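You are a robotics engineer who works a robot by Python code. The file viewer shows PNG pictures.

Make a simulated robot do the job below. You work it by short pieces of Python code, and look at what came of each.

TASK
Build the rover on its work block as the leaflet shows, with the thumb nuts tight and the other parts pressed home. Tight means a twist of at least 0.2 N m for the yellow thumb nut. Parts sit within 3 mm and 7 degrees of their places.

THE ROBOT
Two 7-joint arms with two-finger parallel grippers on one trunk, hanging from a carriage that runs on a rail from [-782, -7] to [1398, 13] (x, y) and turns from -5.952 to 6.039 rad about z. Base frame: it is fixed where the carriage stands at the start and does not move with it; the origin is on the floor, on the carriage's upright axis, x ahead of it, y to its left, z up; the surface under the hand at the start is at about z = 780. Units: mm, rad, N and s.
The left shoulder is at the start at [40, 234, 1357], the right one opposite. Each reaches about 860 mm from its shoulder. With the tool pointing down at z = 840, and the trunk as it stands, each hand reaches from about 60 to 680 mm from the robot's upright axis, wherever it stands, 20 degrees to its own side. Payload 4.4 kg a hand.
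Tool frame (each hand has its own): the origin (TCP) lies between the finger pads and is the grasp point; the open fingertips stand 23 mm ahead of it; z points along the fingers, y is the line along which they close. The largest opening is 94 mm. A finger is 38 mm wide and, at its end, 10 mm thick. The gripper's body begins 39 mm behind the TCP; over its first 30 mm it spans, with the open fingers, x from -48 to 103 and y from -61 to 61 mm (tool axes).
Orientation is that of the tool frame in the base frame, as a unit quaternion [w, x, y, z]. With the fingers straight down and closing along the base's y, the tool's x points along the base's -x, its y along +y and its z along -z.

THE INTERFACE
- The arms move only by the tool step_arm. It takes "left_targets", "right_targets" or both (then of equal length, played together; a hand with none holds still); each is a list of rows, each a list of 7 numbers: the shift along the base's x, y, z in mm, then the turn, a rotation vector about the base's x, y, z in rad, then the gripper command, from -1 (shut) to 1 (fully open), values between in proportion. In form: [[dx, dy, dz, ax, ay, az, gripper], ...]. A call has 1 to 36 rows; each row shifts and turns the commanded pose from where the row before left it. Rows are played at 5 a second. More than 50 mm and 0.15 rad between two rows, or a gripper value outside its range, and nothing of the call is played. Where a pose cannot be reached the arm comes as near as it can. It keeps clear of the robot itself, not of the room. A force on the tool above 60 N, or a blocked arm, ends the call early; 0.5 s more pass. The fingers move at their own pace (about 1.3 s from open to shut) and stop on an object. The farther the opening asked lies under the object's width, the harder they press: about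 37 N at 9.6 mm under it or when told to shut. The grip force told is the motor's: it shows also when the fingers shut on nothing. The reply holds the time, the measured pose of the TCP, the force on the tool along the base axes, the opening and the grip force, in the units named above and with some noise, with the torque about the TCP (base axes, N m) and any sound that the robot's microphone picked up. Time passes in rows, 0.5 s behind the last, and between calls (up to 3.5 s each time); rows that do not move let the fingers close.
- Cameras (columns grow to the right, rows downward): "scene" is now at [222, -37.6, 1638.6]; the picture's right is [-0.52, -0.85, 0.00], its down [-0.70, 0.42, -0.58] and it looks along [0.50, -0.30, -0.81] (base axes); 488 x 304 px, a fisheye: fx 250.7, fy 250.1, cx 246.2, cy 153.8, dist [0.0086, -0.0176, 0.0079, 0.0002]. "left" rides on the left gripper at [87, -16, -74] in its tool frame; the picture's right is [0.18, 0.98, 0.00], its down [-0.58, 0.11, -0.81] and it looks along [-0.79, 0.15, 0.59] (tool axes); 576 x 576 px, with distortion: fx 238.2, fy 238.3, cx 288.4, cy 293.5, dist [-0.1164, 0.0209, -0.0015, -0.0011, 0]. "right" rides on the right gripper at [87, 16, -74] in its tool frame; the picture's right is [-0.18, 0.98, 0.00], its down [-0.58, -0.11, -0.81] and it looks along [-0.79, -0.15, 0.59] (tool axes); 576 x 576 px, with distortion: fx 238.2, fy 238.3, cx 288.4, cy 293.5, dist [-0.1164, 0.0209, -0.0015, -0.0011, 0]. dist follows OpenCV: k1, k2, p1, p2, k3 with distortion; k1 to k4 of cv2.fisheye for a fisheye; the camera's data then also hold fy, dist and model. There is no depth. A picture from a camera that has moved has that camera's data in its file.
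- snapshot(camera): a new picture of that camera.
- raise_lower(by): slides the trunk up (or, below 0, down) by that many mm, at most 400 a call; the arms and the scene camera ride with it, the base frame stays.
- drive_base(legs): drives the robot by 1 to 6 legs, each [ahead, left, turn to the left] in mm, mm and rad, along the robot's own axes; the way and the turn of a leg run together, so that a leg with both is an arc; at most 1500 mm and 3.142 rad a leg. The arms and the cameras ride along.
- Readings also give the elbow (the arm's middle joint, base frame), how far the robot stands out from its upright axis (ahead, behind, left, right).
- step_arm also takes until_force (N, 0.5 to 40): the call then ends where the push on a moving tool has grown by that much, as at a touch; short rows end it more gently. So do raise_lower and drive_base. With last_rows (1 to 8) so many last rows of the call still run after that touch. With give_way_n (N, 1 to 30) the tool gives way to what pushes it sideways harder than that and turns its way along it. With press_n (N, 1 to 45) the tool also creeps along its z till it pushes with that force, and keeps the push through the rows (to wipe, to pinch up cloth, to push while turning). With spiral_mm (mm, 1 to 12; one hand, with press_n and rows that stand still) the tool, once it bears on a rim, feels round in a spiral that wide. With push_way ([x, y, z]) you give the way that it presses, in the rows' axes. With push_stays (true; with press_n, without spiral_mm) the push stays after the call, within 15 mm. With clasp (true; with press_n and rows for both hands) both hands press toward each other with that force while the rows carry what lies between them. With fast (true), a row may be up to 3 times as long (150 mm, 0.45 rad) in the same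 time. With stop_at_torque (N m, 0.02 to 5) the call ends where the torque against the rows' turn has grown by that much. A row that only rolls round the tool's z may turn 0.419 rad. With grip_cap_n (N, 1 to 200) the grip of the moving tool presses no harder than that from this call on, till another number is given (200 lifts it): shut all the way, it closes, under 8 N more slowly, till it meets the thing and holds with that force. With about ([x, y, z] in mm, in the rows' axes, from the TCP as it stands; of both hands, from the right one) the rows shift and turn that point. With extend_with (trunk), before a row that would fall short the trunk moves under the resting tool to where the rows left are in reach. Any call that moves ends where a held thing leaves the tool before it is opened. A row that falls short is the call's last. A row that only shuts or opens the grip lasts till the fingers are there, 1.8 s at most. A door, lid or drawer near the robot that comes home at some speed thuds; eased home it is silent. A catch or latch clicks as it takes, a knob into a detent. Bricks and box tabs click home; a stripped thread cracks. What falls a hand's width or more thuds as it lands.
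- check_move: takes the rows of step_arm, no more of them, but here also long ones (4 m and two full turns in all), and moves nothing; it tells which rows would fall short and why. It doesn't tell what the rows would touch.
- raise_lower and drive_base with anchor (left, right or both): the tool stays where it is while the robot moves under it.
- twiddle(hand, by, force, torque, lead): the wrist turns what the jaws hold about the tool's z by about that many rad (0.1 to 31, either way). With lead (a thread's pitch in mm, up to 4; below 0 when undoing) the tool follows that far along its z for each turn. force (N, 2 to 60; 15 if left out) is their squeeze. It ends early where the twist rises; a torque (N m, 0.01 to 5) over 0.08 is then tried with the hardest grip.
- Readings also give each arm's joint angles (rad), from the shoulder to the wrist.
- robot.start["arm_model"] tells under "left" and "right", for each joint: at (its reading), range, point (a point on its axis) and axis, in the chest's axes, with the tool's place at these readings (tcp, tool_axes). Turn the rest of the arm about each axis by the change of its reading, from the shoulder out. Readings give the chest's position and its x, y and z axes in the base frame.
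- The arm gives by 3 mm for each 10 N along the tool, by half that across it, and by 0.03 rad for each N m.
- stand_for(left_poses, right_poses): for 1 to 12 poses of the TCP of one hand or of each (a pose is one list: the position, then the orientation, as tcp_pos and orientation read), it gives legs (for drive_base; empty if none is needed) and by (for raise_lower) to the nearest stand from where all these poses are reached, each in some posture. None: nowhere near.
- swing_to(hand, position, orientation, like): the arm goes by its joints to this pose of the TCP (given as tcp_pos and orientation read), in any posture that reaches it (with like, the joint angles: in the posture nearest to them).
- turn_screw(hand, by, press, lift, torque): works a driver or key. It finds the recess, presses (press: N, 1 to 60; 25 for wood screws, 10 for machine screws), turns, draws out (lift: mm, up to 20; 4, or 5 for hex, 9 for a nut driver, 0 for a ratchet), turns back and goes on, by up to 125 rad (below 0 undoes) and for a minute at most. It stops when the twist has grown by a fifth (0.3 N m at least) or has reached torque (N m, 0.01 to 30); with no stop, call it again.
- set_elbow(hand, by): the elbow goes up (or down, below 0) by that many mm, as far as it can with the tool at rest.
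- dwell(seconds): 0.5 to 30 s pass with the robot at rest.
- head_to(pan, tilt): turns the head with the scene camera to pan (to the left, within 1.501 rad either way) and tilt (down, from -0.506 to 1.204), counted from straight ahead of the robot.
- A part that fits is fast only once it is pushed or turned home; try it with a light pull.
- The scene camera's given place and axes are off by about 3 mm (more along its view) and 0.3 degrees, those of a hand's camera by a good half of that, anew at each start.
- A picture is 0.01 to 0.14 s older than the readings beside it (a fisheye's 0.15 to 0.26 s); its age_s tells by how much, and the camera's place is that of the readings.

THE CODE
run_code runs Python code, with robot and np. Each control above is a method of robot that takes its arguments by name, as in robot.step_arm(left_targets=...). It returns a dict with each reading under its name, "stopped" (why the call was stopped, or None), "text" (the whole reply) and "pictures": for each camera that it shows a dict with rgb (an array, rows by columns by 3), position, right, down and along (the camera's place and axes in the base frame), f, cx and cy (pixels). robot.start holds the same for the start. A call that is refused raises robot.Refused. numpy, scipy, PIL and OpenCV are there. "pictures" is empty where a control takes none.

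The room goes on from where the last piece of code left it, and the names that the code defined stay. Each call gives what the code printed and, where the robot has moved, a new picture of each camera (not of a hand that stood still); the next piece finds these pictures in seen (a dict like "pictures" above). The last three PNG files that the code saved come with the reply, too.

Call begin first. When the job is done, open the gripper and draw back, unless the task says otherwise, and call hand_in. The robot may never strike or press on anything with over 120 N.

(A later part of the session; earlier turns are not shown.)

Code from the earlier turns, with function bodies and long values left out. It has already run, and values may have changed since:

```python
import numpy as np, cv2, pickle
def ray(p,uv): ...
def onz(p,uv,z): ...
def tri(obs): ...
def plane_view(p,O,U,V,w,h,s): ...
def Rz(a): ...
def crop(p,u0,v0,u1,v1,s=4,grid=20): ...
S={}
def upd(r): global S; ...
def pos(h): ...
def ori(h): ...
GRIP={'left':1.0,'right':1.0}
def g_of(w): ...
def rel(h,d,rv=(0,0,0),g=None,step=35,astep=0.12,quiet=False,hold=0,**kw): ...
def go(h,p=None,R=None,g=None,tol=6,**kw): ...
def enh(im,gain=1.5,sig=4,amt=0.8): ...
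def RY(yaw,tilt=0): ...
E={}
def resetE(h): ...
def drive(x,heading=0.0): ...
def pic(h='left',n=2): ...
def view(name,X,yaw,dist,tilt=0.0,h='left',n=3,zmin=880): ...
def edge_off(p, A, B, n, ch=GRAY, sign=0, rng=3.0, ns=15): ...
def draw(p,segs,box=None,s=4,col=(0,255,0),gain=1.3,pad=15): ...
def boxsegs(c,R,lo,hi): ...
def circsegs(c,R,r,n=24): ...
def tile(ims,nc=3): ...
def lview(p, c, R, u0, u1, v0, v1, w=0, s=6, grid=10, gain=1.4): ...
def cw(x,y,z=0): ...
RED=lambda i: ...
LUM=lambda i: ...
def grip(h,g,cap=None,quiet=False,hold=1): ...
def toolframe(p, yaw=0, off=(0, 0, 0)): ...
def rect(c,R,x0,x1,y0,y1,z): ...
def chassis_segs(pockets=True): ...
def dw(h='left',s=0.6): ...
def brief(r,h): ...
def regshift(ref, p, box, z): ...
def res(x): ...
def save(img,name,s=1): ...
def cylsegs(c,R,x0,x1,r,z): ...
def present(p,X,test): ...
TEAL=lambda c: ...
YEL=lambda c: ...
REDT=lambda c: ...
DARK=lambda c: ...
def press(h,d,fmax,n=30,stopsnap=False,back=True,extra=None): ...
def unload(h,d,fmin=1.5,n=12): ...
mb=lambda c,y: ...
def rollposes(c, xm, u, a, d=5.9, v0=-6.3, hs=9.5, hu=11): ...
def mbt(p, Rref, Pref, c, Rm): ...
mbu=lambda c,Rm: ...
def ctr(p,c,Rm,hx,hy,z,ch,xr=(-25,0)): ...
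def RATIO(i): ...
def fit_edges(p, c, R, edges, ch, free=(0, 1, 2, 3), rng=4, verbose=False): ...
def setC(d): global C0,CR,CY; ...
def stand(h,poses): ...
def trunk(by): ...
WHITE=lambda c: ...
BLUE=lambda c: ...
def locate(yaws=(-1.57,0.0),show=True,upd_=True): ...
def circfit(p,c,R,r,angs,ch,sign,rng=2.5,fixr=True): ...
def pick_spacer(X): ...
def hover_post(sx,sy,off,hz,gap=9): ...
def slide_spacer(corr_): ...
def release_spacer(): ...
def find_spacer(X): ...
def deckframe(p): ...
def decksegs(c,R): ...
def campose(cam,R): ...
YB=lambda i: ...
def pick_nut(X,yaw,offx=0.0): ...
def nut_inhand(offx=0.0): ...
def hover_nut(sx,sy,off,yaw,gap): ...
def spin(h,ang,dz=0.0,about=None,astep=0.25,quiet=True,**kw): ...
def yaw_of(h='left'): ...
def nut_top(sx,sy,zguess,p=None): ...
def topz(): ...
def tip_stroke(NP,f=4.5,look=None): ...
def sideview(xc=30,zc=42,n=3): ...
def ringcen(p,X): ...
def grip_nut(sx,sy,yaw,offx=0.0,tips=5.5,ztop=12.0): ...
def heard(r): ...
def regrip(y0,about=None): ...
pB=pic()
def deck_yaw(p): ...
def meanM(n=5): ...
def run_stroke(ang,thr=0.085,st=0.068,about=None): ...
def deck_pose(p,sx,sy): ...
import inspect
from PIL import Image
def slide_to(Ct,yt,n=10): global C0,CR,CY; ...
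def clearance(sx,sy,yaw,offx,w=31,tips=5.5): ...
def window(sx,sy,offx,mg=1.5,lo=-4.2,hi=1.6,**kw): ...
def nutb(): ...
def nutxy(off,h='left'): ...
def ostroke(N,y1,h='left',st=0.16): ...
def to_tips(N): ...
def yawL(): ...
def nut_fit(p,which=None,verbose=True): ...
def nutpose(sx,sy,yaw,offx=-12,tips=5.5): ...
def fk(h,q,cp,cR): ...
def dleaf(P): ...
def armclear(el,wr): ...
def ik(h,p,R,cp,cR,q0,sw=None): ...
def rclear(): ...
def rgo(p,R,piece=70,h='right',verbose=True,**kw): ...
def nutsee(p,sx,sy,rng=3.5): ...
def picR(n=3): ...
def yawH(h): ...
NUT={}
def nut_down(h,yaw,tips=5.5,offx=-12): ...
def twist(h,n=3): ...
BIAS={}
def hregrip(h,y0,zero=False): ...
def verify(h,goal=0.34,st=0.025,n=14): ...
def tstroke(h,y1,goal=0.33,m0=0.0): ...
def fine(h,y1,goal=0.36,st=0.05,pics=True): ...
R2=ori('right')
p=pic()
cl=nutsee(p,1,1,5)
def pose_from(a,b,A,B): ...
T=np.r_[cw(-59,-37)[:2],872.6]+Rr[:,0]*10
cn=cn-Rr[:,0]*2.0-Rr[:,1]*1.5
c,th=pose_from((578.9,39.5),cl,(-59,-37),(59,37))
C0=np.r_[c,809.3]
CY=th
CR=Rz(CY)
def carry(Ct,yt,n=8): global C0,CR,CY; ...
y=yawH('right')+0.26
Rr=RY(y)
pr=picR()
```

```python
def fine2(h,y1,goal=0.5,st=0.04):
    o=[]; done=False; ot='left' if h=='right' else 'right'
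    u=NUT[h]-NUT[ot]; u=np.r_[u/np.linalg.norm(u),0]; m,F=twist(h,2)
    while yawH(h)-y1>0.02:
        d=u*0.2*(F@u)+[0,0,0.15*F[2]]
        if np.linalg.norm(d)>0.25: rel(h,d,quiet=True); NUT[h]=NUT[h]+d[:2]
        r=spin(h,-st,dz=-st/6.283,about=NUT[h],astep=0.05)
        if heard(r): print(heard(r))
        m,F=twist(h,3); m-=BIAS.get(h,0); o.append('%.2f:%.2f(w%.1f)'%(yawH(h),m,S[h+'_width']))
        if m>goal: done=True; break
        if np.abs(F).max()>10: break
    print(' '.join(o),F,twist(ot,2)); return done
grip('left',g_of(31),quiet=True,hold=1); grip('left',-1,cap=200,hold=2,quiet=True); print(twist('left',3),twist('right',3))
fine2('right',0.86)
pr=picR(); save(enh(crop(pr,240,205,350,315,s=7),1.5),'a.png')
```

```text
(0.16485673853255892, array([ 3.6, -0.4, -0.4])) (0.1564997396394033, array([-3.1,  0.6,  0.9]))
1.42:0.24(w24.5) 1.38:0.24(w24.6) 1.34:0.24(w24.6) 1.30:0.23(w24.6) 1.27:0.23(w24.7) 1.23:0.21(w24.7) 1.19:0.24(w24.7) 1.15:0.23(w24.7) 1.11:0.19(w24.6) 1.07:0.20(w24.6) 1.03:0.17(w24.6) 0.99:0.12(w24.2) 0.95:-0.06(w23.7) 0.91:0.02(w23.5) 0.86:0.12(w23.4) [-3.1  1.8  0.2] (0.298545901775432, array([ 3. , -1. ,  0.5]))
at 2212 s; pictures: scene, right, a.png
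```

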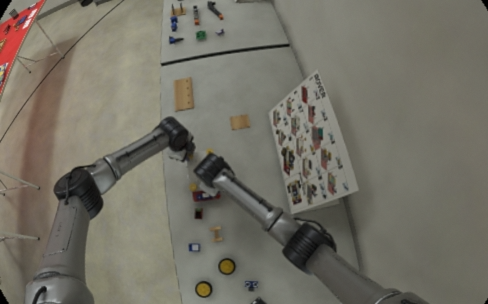

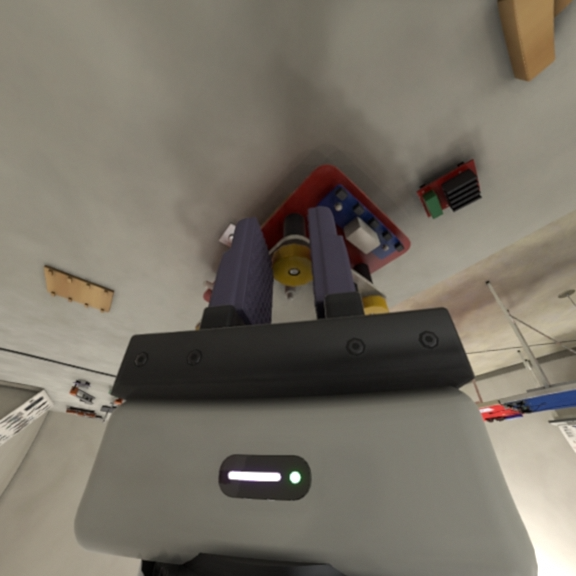

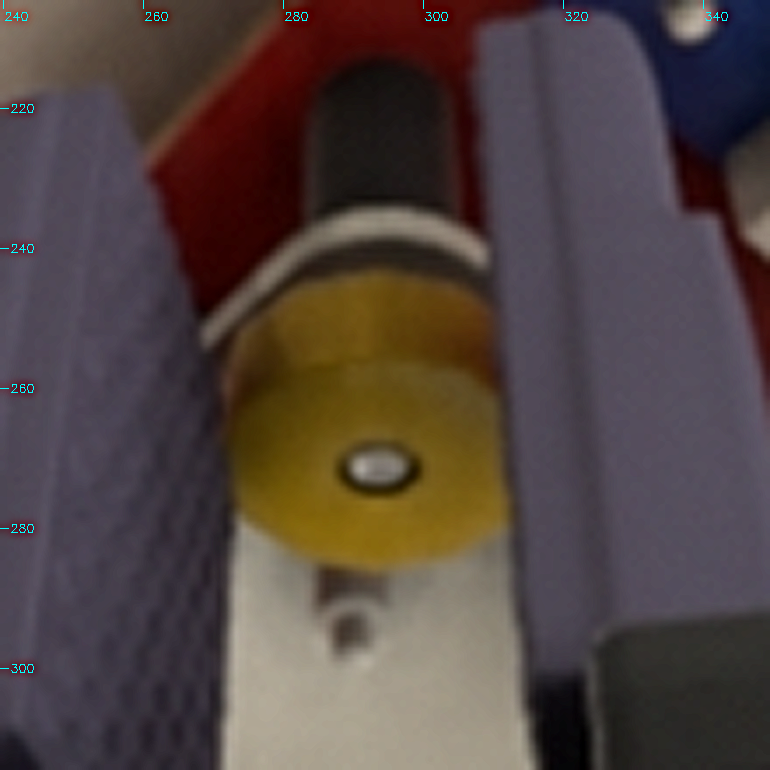

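```python
def phase(p,X):
    v=X-p['position']; a0=np.arctan2(v[1],v[0])
    c,r,e=circfit(p,X,np.eye(3),12.7,a0+np.linspace(-1.0,1.0,16),YB,-1,4)
    an=a0+np.linspace(-0.9,0.9,49); o=[]
    for a in an:
        n=np.array([np.cos(a),np.sin(a),0]); t=np.array([-n[1],n[0],0])
        o.append(edge_off(p,c+12.7*n-0.2*t,c+12.7*n+0.2*t,n,YB,-1,1.6,3)[0])
    o=np.array(o); k=~np.isnan(o); A=np.c_[np.cos(12*an),np.sin(12*an),np.cos(an),np.sin(an),np.ones(len(an))]
    x=np.linalg.lstsq(A[k],o[k],rcond=None)[0]; return (np.arctan2(x[1],x[0])/12)%(np.pi/6),np.hypot(x[0],x[1]),c
grip('right',g_of(32),quiet=True,hold=2); grip('left',g_of(31),quiet=True,hold=1); grip('left',-1,cap=200,hold=2,quiet=True)
resetE('right'); Rr=ori('right')
Nn=pos('right')-Rr[:,0]*16.5; print(Nn,cw(-59,-37),NUT['right'])
pr=picR(4); ph,amp,cn=phase(pr,np.r_[Nn[:2],856.3]); print('corner at',ph,amp,'in tool',Rr.T@(cn-pos('right')),'yaw',yawH('right'))
p=pic(); cl=nutsee(p,1,1,5); print('left nut',cl,'in tool',p['R'].T@(cl-p['tcp']))
save(lview(pr,cn,np.eye(3),-18,18,-18,18,0,24,6,1.8),'a.png')
```

```text
[584.318  33.058 872.889] [583.298  33.129 809.3  ] [578.743  30.221]
corner at 0.16025813038977443 0.09736503031037708 in tool [-13.386   4.795  16.561] yaw 0.8557395069990033
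nut 1 1 seen off by [-0.36  1.38  0.  ] res 0.09
left nut [700.338 109.453 856.3  ] in tool [-13.158  -0.502  16.51 ]
at 2216 s; pictures: scene, right, a.png
```

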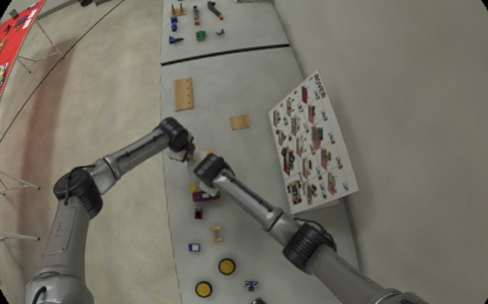

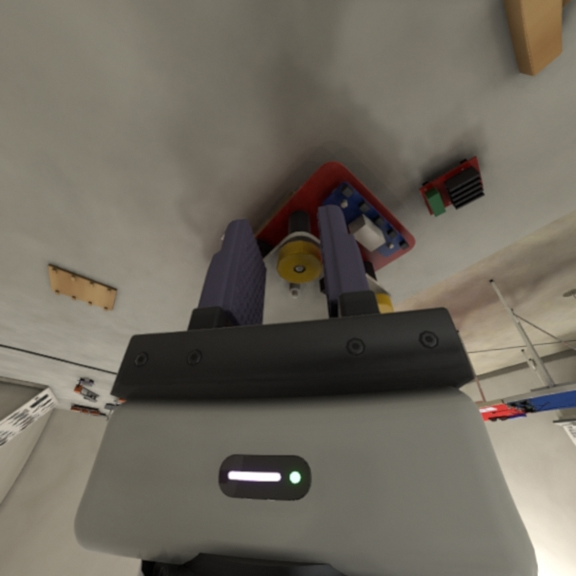

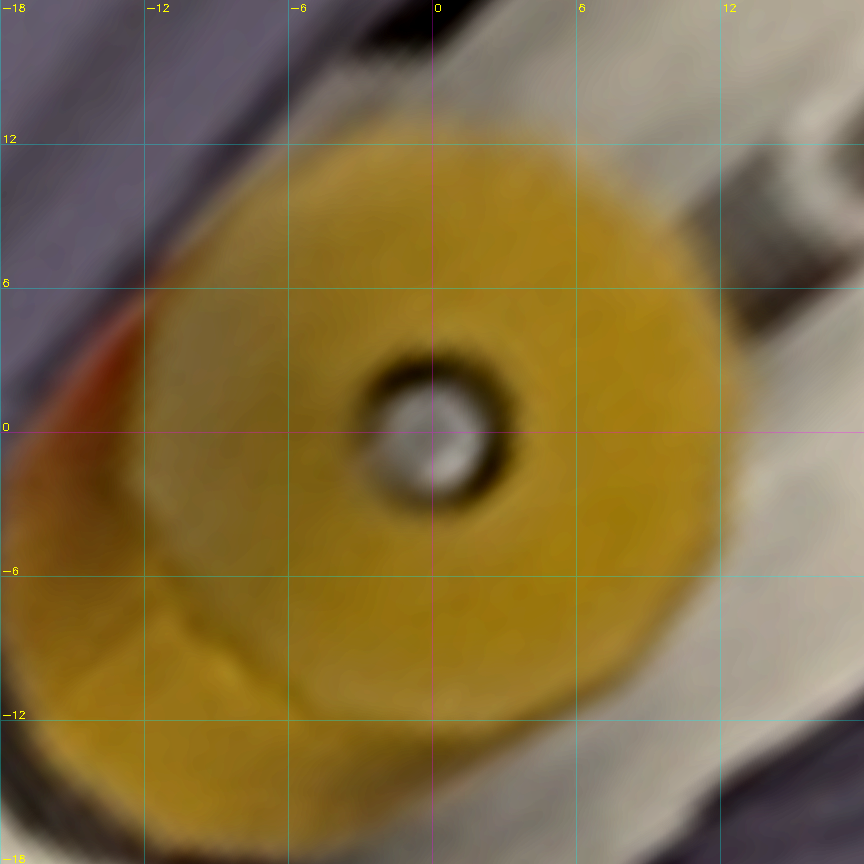

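```python
NUT['right']=(pos('right')+Rr@np.array([-15.4,3.3,0]))[:2]; NUT['left']=cl[:2]; print(NUT['right'],np.linalg.norm(NUT['right']-NUT['left']))
def regrip_at(h,y,offx=-11):
    grip(h,g_of(32),quiet=True,hold=1); R0=E[h][1]; z=872.6
    go(h,np.r_[NUT[h],z]-R0[:,0]*offx,R0,step=2,quiet=True)
    spin(h,y-yawH(h),about=NUT[h],astep=0.1)
    grip(h,-1,cap=200,hold=2,quiet=True)
    for i in range(2):
        m,F=twist(h,3); d=np.r_[0.25*F[:2],0.2*F[2]]
        if np.linalg.norm(F)<1.3: break
        rel(h,d,quiet=True,hold=2); NUT[h]=NUT[h]+d[:2]
    print('gripped: w',S[h+'_width'],twist(h,3))
regrip_at('right',1.47)
def fine3(h,y1,goal=0.5,st=0.04):
    o=[]; done=False; ot='left' if h=='right' else 'right'
    while yawH(h)-y1>0.02:
        r=spin(h,-st,dz=-st/6.283,about=NUT[h],astep=0.05)
        if heard(r): print(heard(r))
        m,F=twist(h,3); m-=BIAS.get(h,0); o.append('%.2f:%.2f(w%.1f)'%(yawH(h),m,S[h+'_width']))
        if m>goal: done=True; break
        if np.abs(F).max()>8 or S[h+'_width']>24.3: break
    print(' '.join(o),F,twist(ot,2)); return done
fine3('right',0.88)
pr=picR(4); print(phase(pr,np.r_[NUT['right'],856.3]-ori('right')[:,0]*-2))
```

```text
[581.106  34.391] 140.89247142909306
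gripped: w 24.1 (0.005573231467458407, array([-0. ,  0.7, -0.3]))
1.44:0.29(w24.1) 1.40:0.32(w23.9) 1.36:0.32(w24.0) 1.32:0.28(w24.0) 1.28:0.30(w24.2) 1.25:0.30(w24.1) 1.21:0.30(w24.2) 1.17:0.44(w24.6) [-4.   0.8  0.1] (0.018348893364675902, array([ 3.4, -1.8,  0.4]))
(np.float64(0.47000638778367343), np.float64(0.13518480748129025), array([578.968,  35.015, 856.297]))
at 2237 s; pictures: scene, right
```

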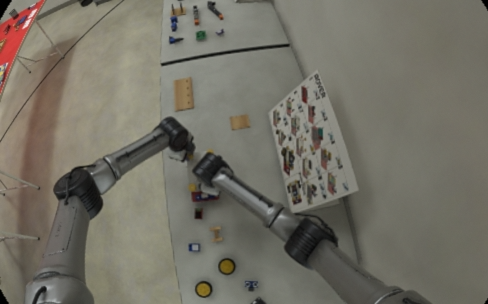

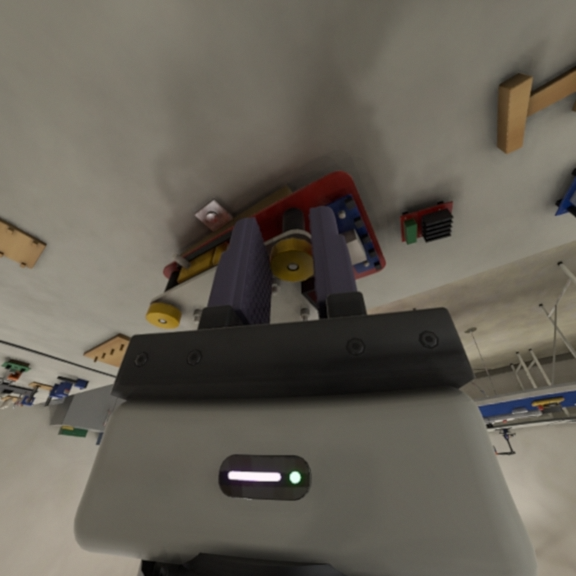

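```python
for i in range(2):
    r=spin('right',-0.02,about=NUT['right']); print(heard(r)); m,F=twist('right',4); print(round(m,2),F,S['right_width'])
    pr=picR(4); print(phase(pr,np.r_[NUT['right'],856.3]+ori('right')[:,0]*2)[:2])
    if m>0.52: break
```

```text
[]
0.48 [-4.1  1.   0.7] 24.6
(np.float64(0.46805579581889795), np.float64(0.15028906739776052))
[]
0.46 [-3.7  0.7  1. ] 24.9
(np.float64(0.46943980224966064), np.float64(0.17121223951807624))
at 2241 s; pictures: scene
```

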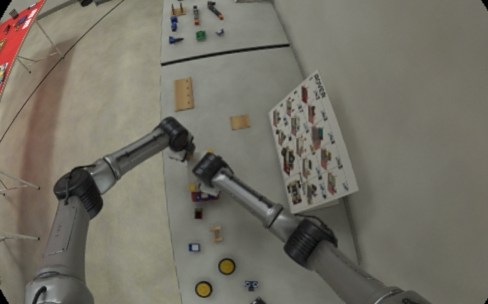

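```python
z=[0,0,0,0,0,0,g_of(33)]
r=upd(robot.step_arm(left_targets=[z]*3,right_targets=[z]*3)); GRIP['left']=GRIP['right']=g_of(33); print(r['left_width'],r['right_width'])
resetE('left'); resetE('right')
rel('right',[0,0,20],step=5,quiet=True); rel('left',[0,0,20],step=5,quiet=True)
rel('left',[0,40,60],quiet=True)
rgo([590,-10,1000],RY(0.8))
rgo([680,-130,1200],RY(0.0,-0.5))
rgo([850,-330,1690],Rz(-0.18)@RY(0,-1.55))
print(S['stands out'],S['right_elbow'],S['right_joint angles'])
```

```text
33.2 32.6
clear (leaflet, wall) [[139.0, 210.0], [135.0, 207.0]] elbow [335.6, -206.0, 1093.0]
clear (leaflet, wall) [[123.0, 194.0], [118.0, 187.0], [113.0, 185.0], [108.0, 180.0]] elbow [380.6, -232.7, 1121.8]
clear (leaflet, wall) [[104.0, 167.0], [113.0, 154.0], [133.0, 142.0], [159.0, 128.0], [195.0, 118.0], [229.0, 107.0], [270.0, 104.0], [319.0, 96.0]] elbow [513.6, -317.5, 1417.4]
[772.0, 94.0, 527.0, 306.0] [513.6, -317.5, 1417.4] [1.492, 0.049, -0.18, 1.201, 0.047, -1.136, 0.164]
at 2261 s; pictures: scene, right, left
```

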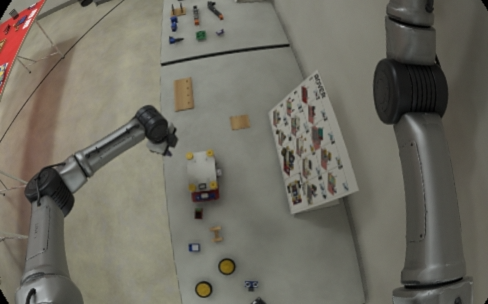

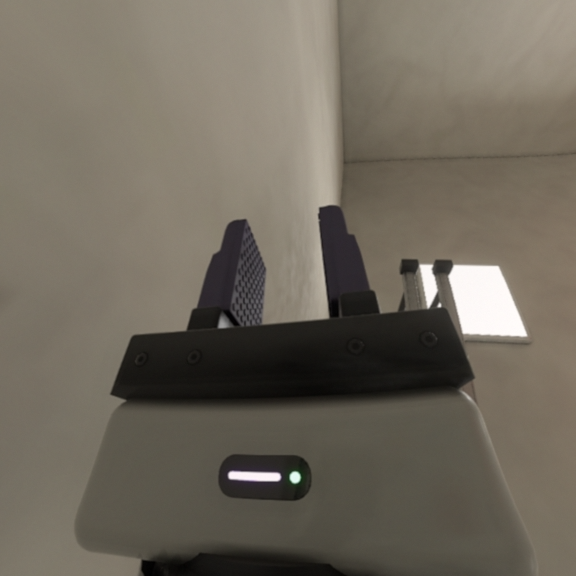

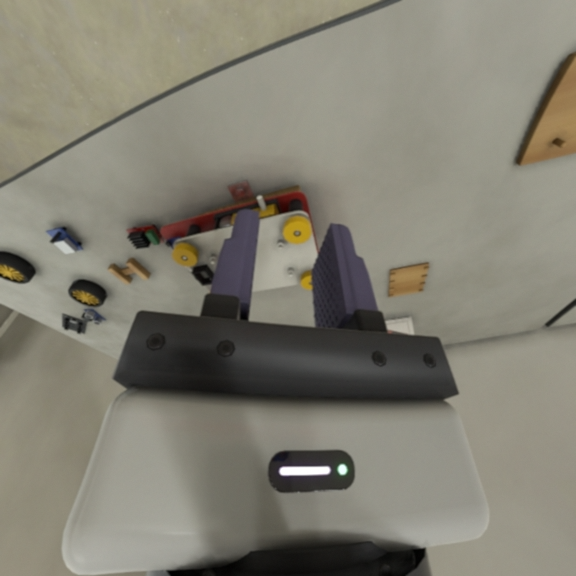

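```python
go('left',[690,150,1030],RY(-1.57),quiet=True,g=1)
drive(250,0.0); trunk(1355-S['chest position'][2]); print(S['stands out'],pos('left'),pos('right'))
p=view('rv',cw(0,12,35),-1.57,190,0.29)
c,th=nut_fit(p); C0=np.r_[c,809.3]; CY=th; CR=Rz(CY)
save(lview(p,C0,CR,-110,110,-80,80,35,5,20,1.2),'a.png')
R=RY(-1.57,-0.2)
go('left',campose([540,-130,1030],R),R,quiet=True,hold=2); p=pic(n=4)
Image.fromarray(enh(p['rgb'],1.2)).resize((1250,1250),Image.LANCZOS).save('b.png')
```

```text
base [251.8, 4.5, -0.003] None
chest [248.9, 2.3, 1356.0] None
[772.0, 94.0, 551.0, 307.0] [753.3 246.7 969.8] [ 997.7 -197.6 1628.7]
-1 -1 [-2.66  4.24  0.  ] 0.1
-1 1 [-0.05  3.13  0.  ] 0.1
1 -1 [-3.75 -0.1   0.  ] 0.09
1 1 [-0.99 -0.86  0.  ] 0.06
centre [640.14  72.2 ] yaw -0.0279 res [[0.5, 0.5], [0.5, -0.6], [-0.5, 0.4], [-0.4, -0.3]]
at 2272 s; pictures: scene, right, left, a.png, b.png
```

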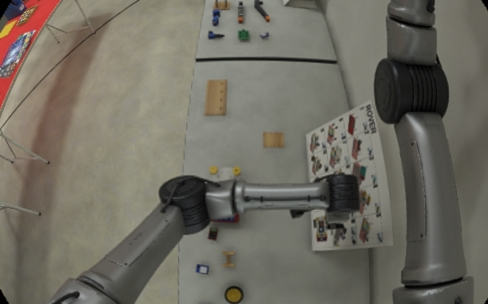

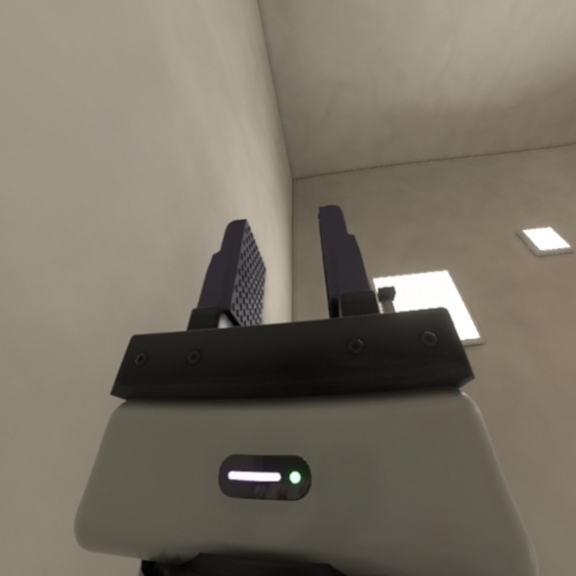

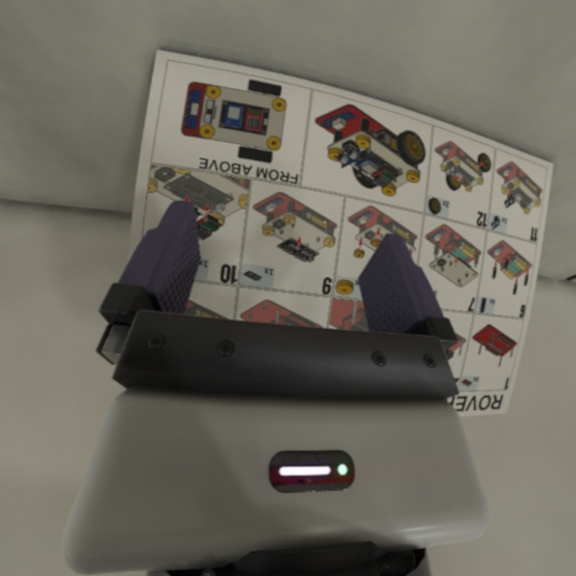

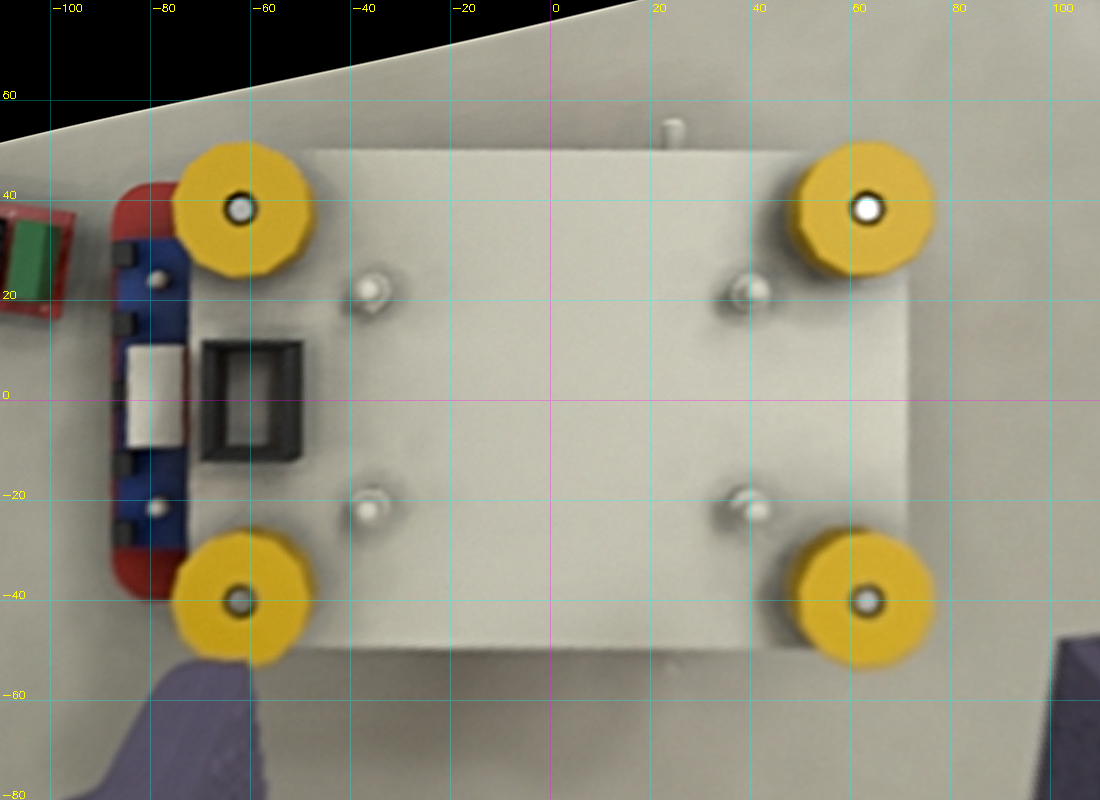

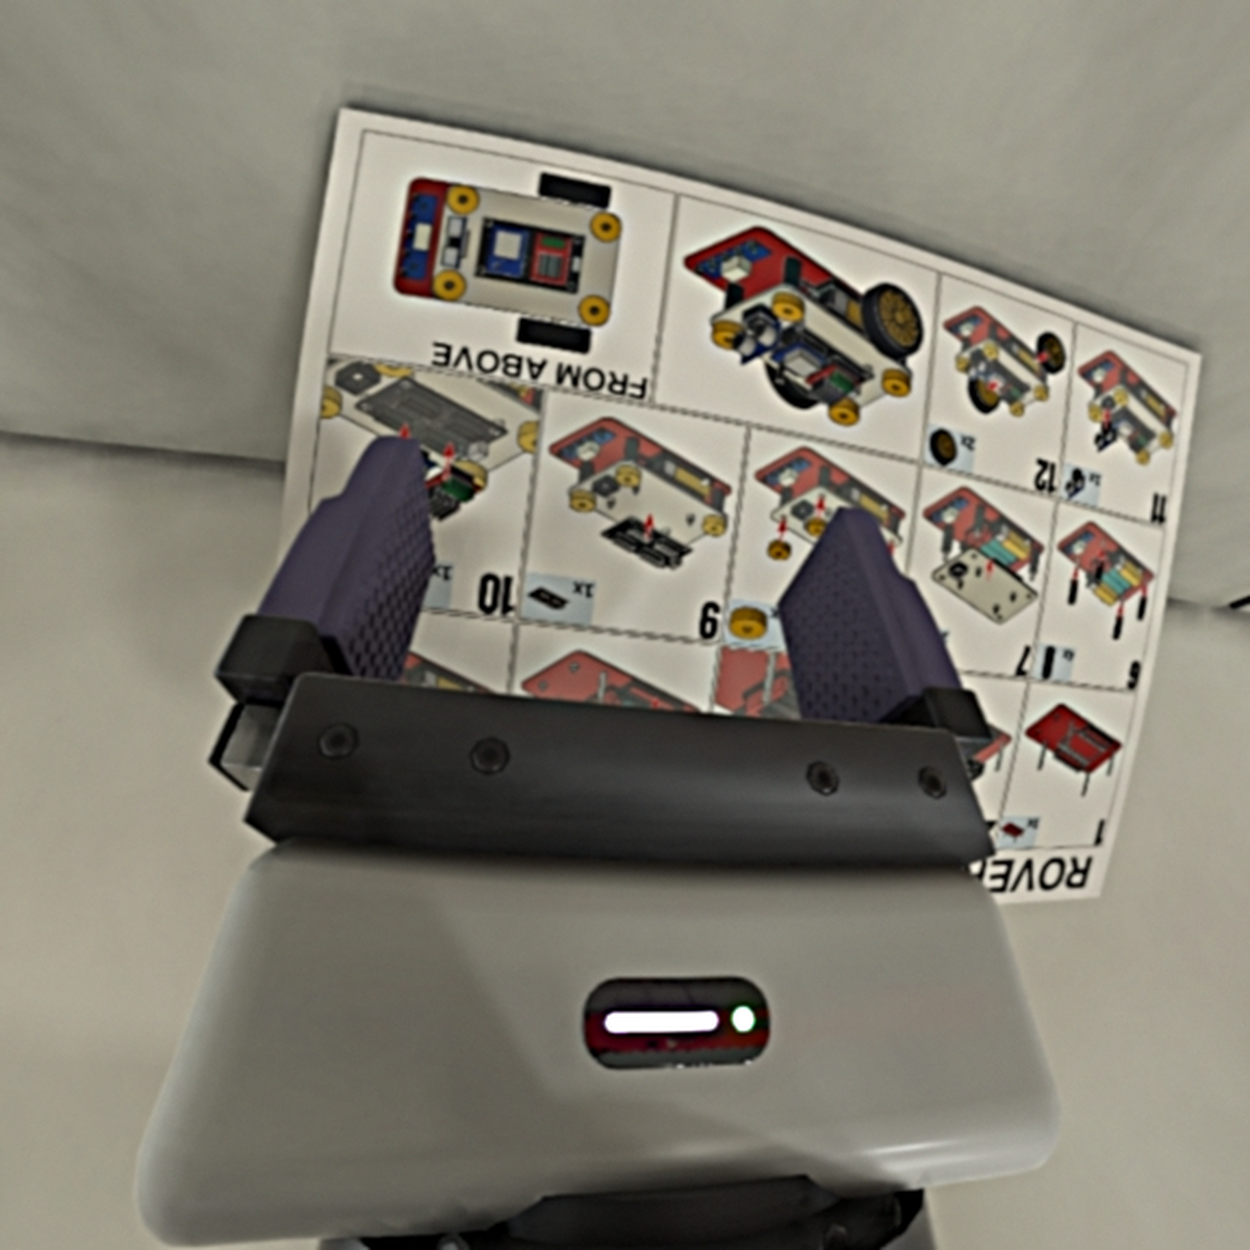

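```python
go('left',[600,20,1000],RY(-0.6),quiet=True)
drive(-240); print(pos('left'),S['stands out'])
XB=np.array([122,-50,783.])
pB=view('cb',XB,0.56-np.pi/2,150,0.29)
save(lview(pB,XB,Rz(0.56),-65,65,-45,45,0,10,10,2.0),'a.png')
pB2=view('cb2',XB,0.56-np.pi/2,160,-0.35)
save(enh(crop(pB2,170,60,410,240,s=6),2.0),'b.png')
```

```text
base [-245.7, -2.8, 0.006] None
[105.2  15.8 998.8] [772.0, 94.0, 403.0, 307.0]
Traceback (most recent call last):
  File "code157", line 4, in <module>
    pB=view('cb',XB,0.56-np.pi/2,150,0.29)
AssertionError: [160.268 -96.73  836.917]
at 2278 s; pictures: scene, right, left
```

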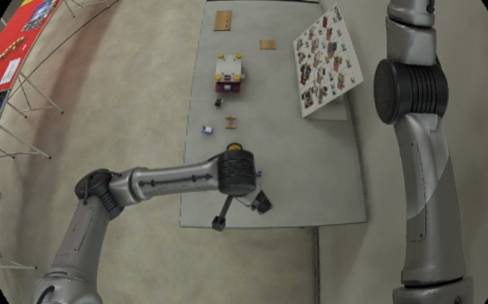

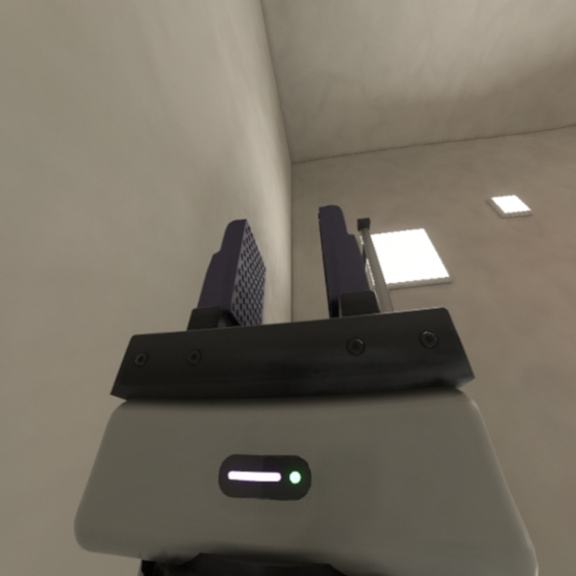

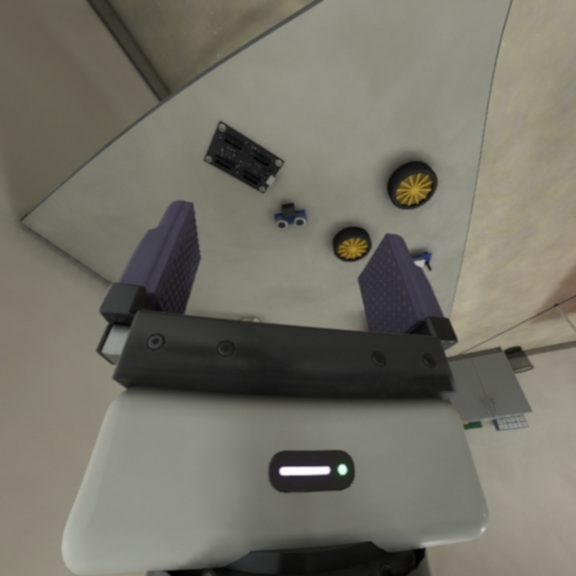

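```python
pB=view('cb',XB,0.56-np.pi/2,150,0.29,zmin=830)
save(lview(pB,XB,Rz(0.56),-65,65,-45,45,0,10,10,2.0),'a.png')
pB2=view('cb2',XB,0.56-np.pi/2,180,-0.45,zmin=830)
save(enh(crop(pB2,170,60,410,240,s=6),2.0),'b.png')
```

```text
at 2283 s; pictures: scene, left, a.png, b.png
```

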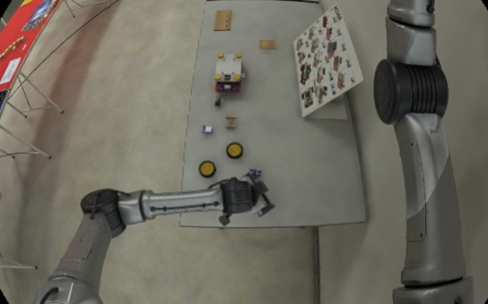

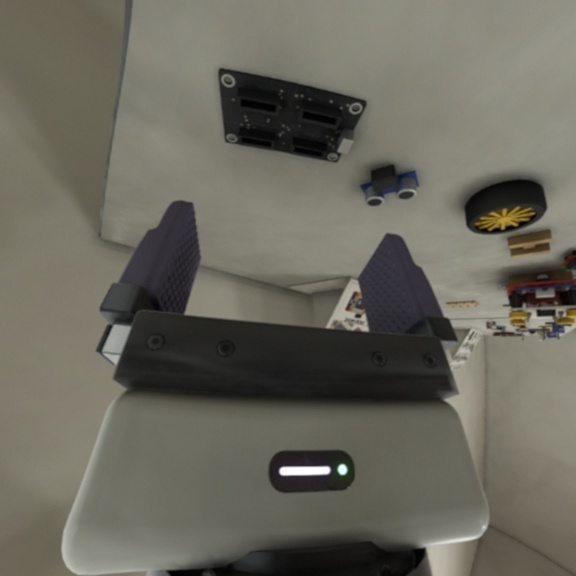

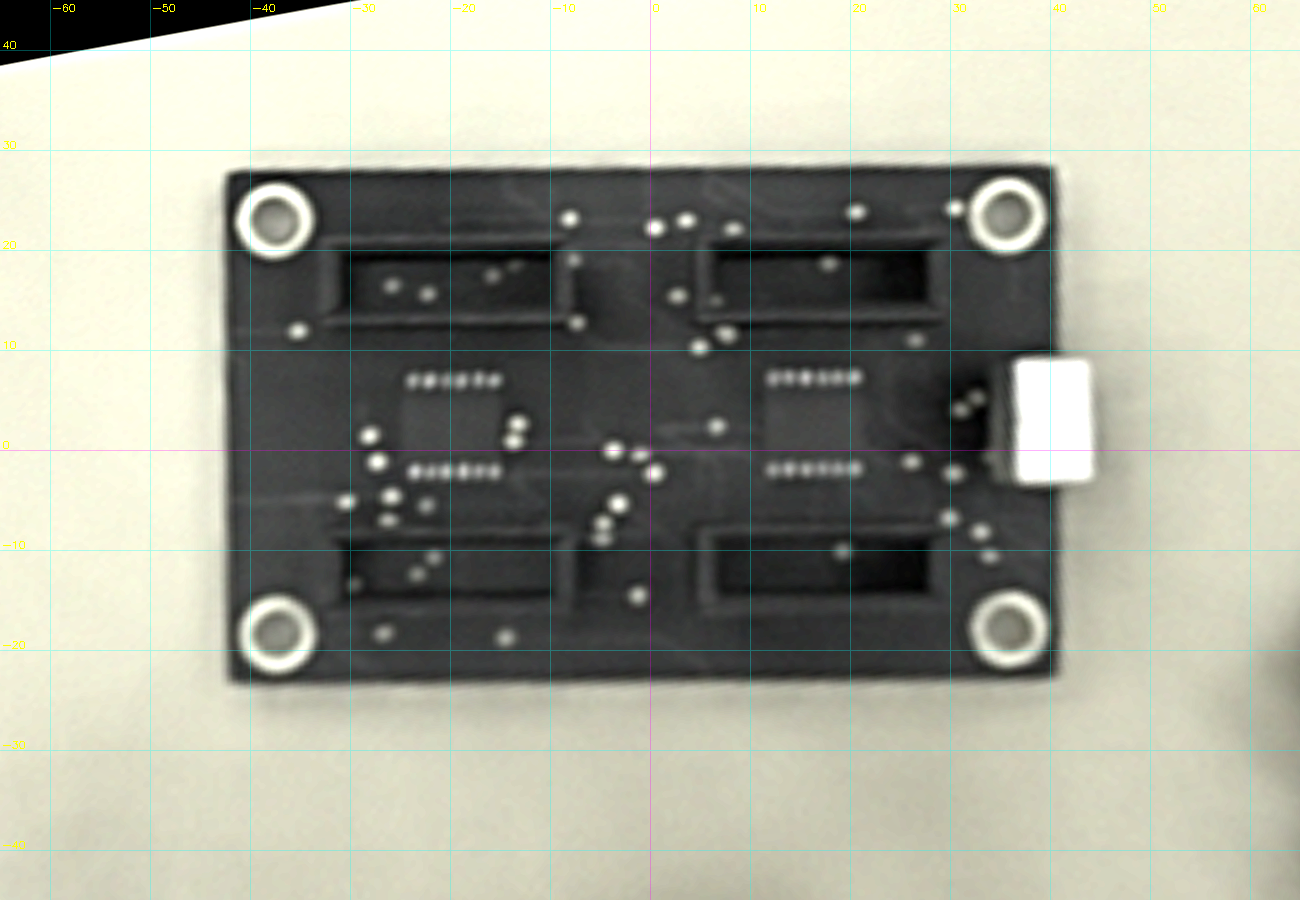

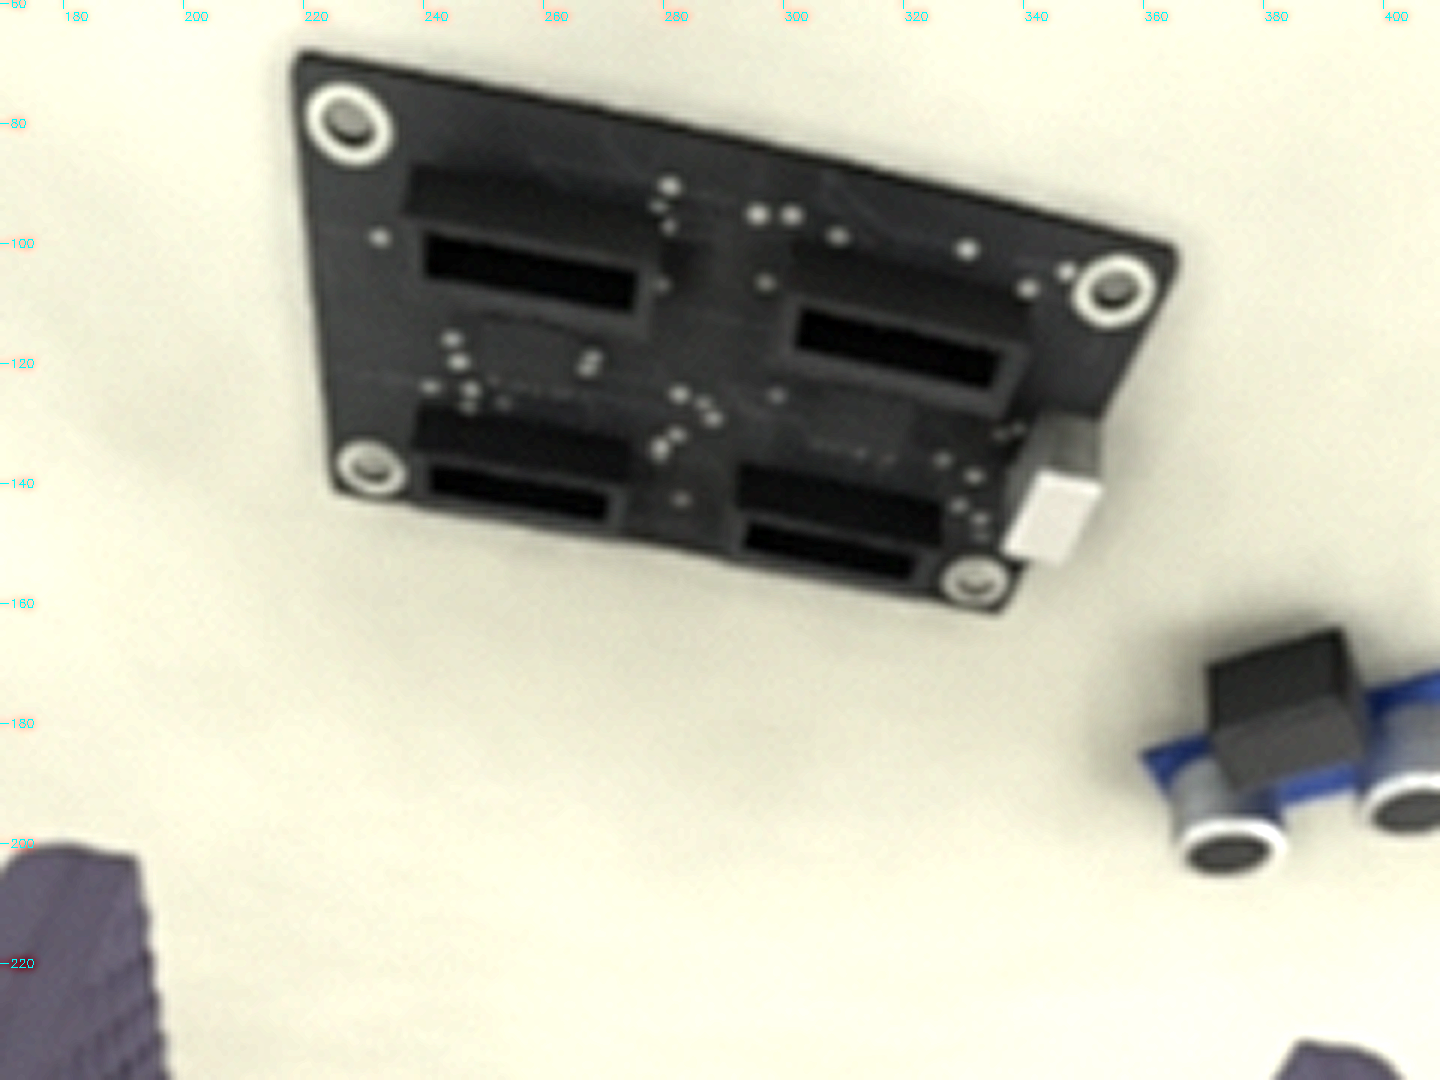

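```python
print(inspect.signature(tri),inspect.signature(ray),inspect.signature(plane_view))
def blob(p,X,R=np.eye(3),rad=5.2,s=8,dark=False,ch=None):
    X=np.array(X,float)
    for it in range(4):
        w=2*rad+2; im=plane_view(p,X-R[:,0]*w/2+R[:,1]*w/2,R[:,0],-R[:,1],w,w,s).astype(float); g=im.mean(2) if ch is None else ch(im)
        if dark: g=-g
        uu,vv=np.meshgrid(np.arange(g.shape[1])/s-w/2,w/2-np.arange(g.shape[0])/s); rr=np.hypot(uu,vv)
        lo,hi=np.percentile(g[rr<rad],5),np.percentile(g[rr<rad],97); wt=np.clip(((g-lo)/(hi-lo)-0.3)/0.3,0,1)*(rr<rad)
        X=X+R[:,0]*(wt*uu).sum()/wt.sum()+R[:,1]*(wt*vv).sum()/wt.sum()
    return X
def tri2(p1,X1,p2,X2):
    A=np.zeros((3,3));b=np.zeros(3)
    for p_,X in((p1,X1),(p2,X2)):
        d=X-p_['position']; d/=np.linalg.norm(d); M=np.eye(3)-np.outer(d,d); A+=M; b+=M@p_['position']
    return np.linalg.solve(A,b)
RB=Rz(0.56); HB=[]
for u,v in[(-37.6,23),(35.7,23.4),(-37.4,-18.5),(35.9,-18)]:
    X=XB+RB@[u,v,-1.2]; a=blob(pB,X,RB,4.8); b=blob(pB2,X,RB,4.8); t=tri2(pB,a,pB2,b); HB.append(a); print(np.round(RB.T@(a-XB),2),np.round(RB.T@(t-XB),2),t[2])
for (u,v),uv in[((-31,19.7),(240.5,98.5)),((-9.5,13.5),(275,112)),((6.5,20.3),(303,111)),((28,14),(335,124.5)),((-31,-8.7),(241,137.5)),((28,-14.5),(321,156))]:
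    t=tri2(pB,XB+RB@[u,v,0],pB2,onz(pB2,uv,788)); print(np.round(RB.T@(t-XB),1),t[2].round(1))
HB=np.array(HB); cB=HB.mean(0); d=(HB[1]+HB[3]-HB[0]-HB[2]); yB=np.arctan2(d[1],d[0]); print(cB,yB,np.linalg.norm(d)/2)
save(lview(pB,cB,Rz(yB),-50,50,-32,32,6,12,5,2.5),'a.png')
save(lview(pB2,cB,Rz(yB),-50,50,-32,32,6,12,5,2.5),'b.png')
```

```text
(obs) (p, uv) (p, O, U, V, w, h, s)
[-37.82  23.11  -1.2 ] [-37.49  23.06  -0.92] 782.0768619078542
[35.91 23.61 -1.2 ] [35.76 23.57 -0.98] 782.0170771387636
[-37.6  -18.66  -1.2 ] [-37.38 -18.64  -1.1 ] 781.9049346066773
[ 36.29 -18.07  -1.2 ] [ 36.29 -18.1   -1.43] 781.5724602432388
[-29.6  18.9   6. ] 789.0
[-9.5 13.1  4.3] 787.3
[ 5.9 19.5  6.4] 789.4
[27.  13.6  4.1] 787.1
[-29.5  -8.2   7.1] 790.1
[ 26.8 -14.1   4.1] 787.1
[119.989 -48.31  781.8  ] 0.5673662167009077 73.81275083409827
at 2283 s; pictures: a.png, b.png
```

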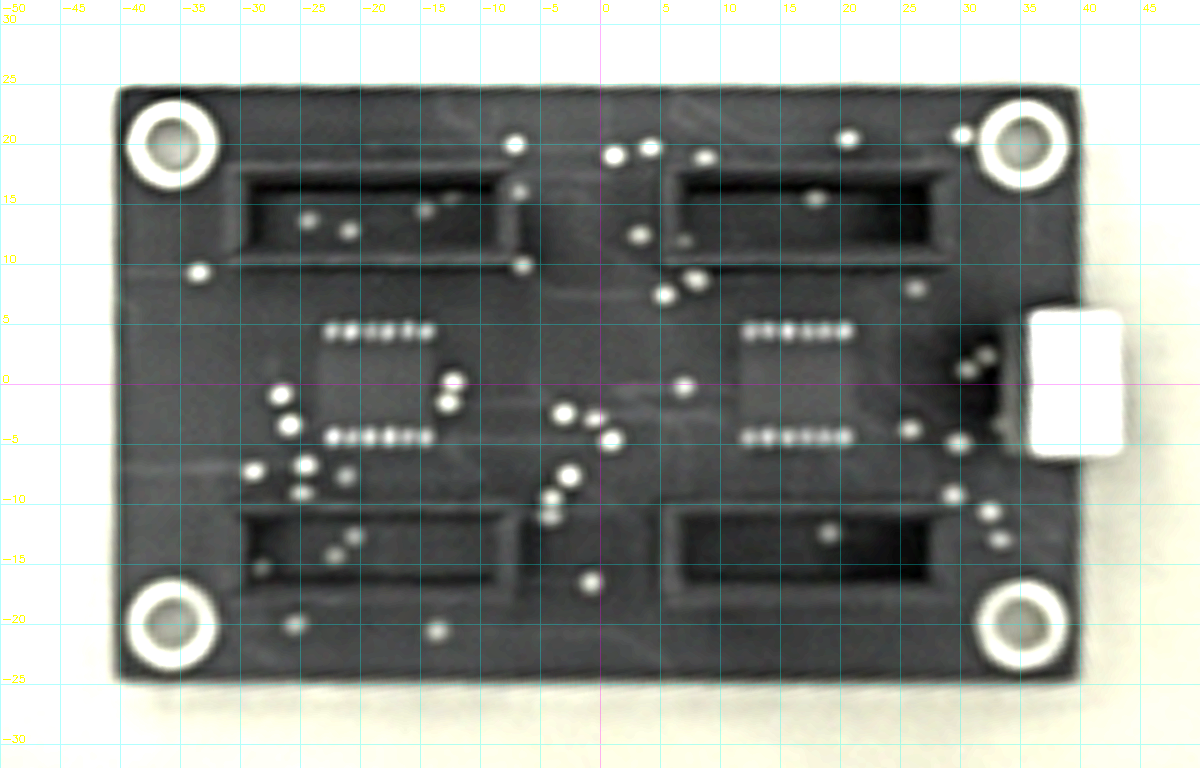

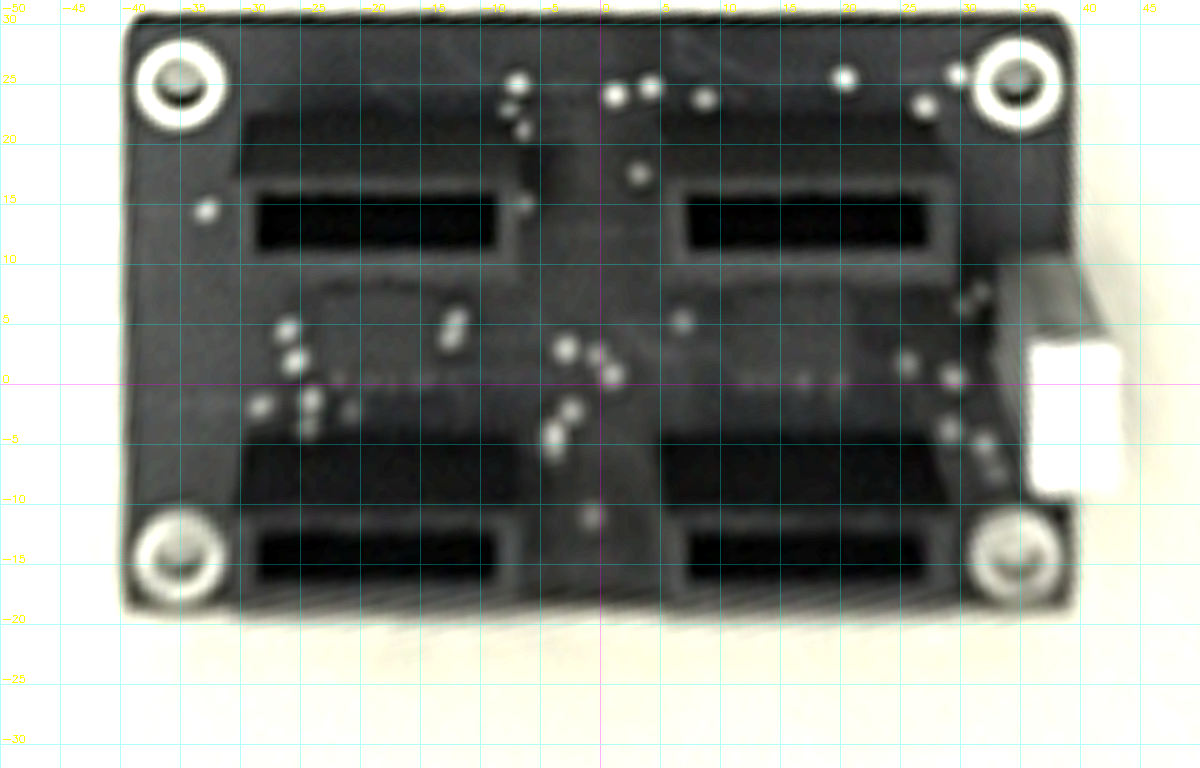

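```python
R=RY(yB); T=np.r_[cB[:2],0]+Rz(yB)@[-0.7,0,0]
go('left',T+[0,0,880],R,g=g_of(44),quiet=True,hold=2)
go('left',T+[0,0,825],R,step=12,quiet=True,hold=2)
p=pic(); hs=[]
for sy in(1,-1):
    X=cB+Rz(yB)@[-36.9,20.85*sy,0]; hs.append(blob(p,X,Rz(yB),4.8)-X)
print(np.round(hs,2)); d=np.mean(hs,0); assert np.linalg.norm(d)<2.5
rel('left',[0.6*d[0],0.6*d[1],0],quiet=True)
rel('left',[0,0,-17],step=4,until_force=3,quiet=True,hold=2)
press('left',[0,0,-0.6],2.0,n=10); zt=pos('left')[2]
rel('left',[0,0,1.4],hold=2)
grip('left',-1,cap=25,hold=2)
zg=pos('left')[2]
rel('left',[0,0,25],step=5,quiet=True,hold=2)
p=pic(n=3); c,Rt=toolframe(p,np.pi/2,(0,0,781.8-zg)); print(zt,zg,Rt.T@np.array([np.cos(yB),np.sin(yB),0]))
save(lview(p,c,Rt,-55,55,-40,40,0,10,5,2.2),'a.png')
```

```text
[[ 0.75 -1.03  0.  ]
 [ 0.57 -0.72  0.  ]]
807.5:0.6(1) | 805.0:0.0(0) | 806.3:0.0(1) | 806.3:0.7(1) | 804.2:-0.1(0) | 804.2:2.3(1)
t=2295 pos [118.8, -49.0, 804.2] F [-1.1, 0.4, 2.3] M [0.0, -0.05, 0.02] w 43.9 gf 0.1
t=2295 pos [118.3, -50.3, 804.9] F [-0.8, 0.8, 0.7] M [0.0, 0.03, -0.03] w 44.0 gf 0.1
t=2297 pos [118.3, -50.3, 804.8] F [-0.2, 0.1, 0.1] M [-0.01, -0.01, -0.01] w 35.8 gf 21.3
804.2 804.8 [-1.     0.     0.002]
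at 2299 s; pictures: scene, left, a.png
```

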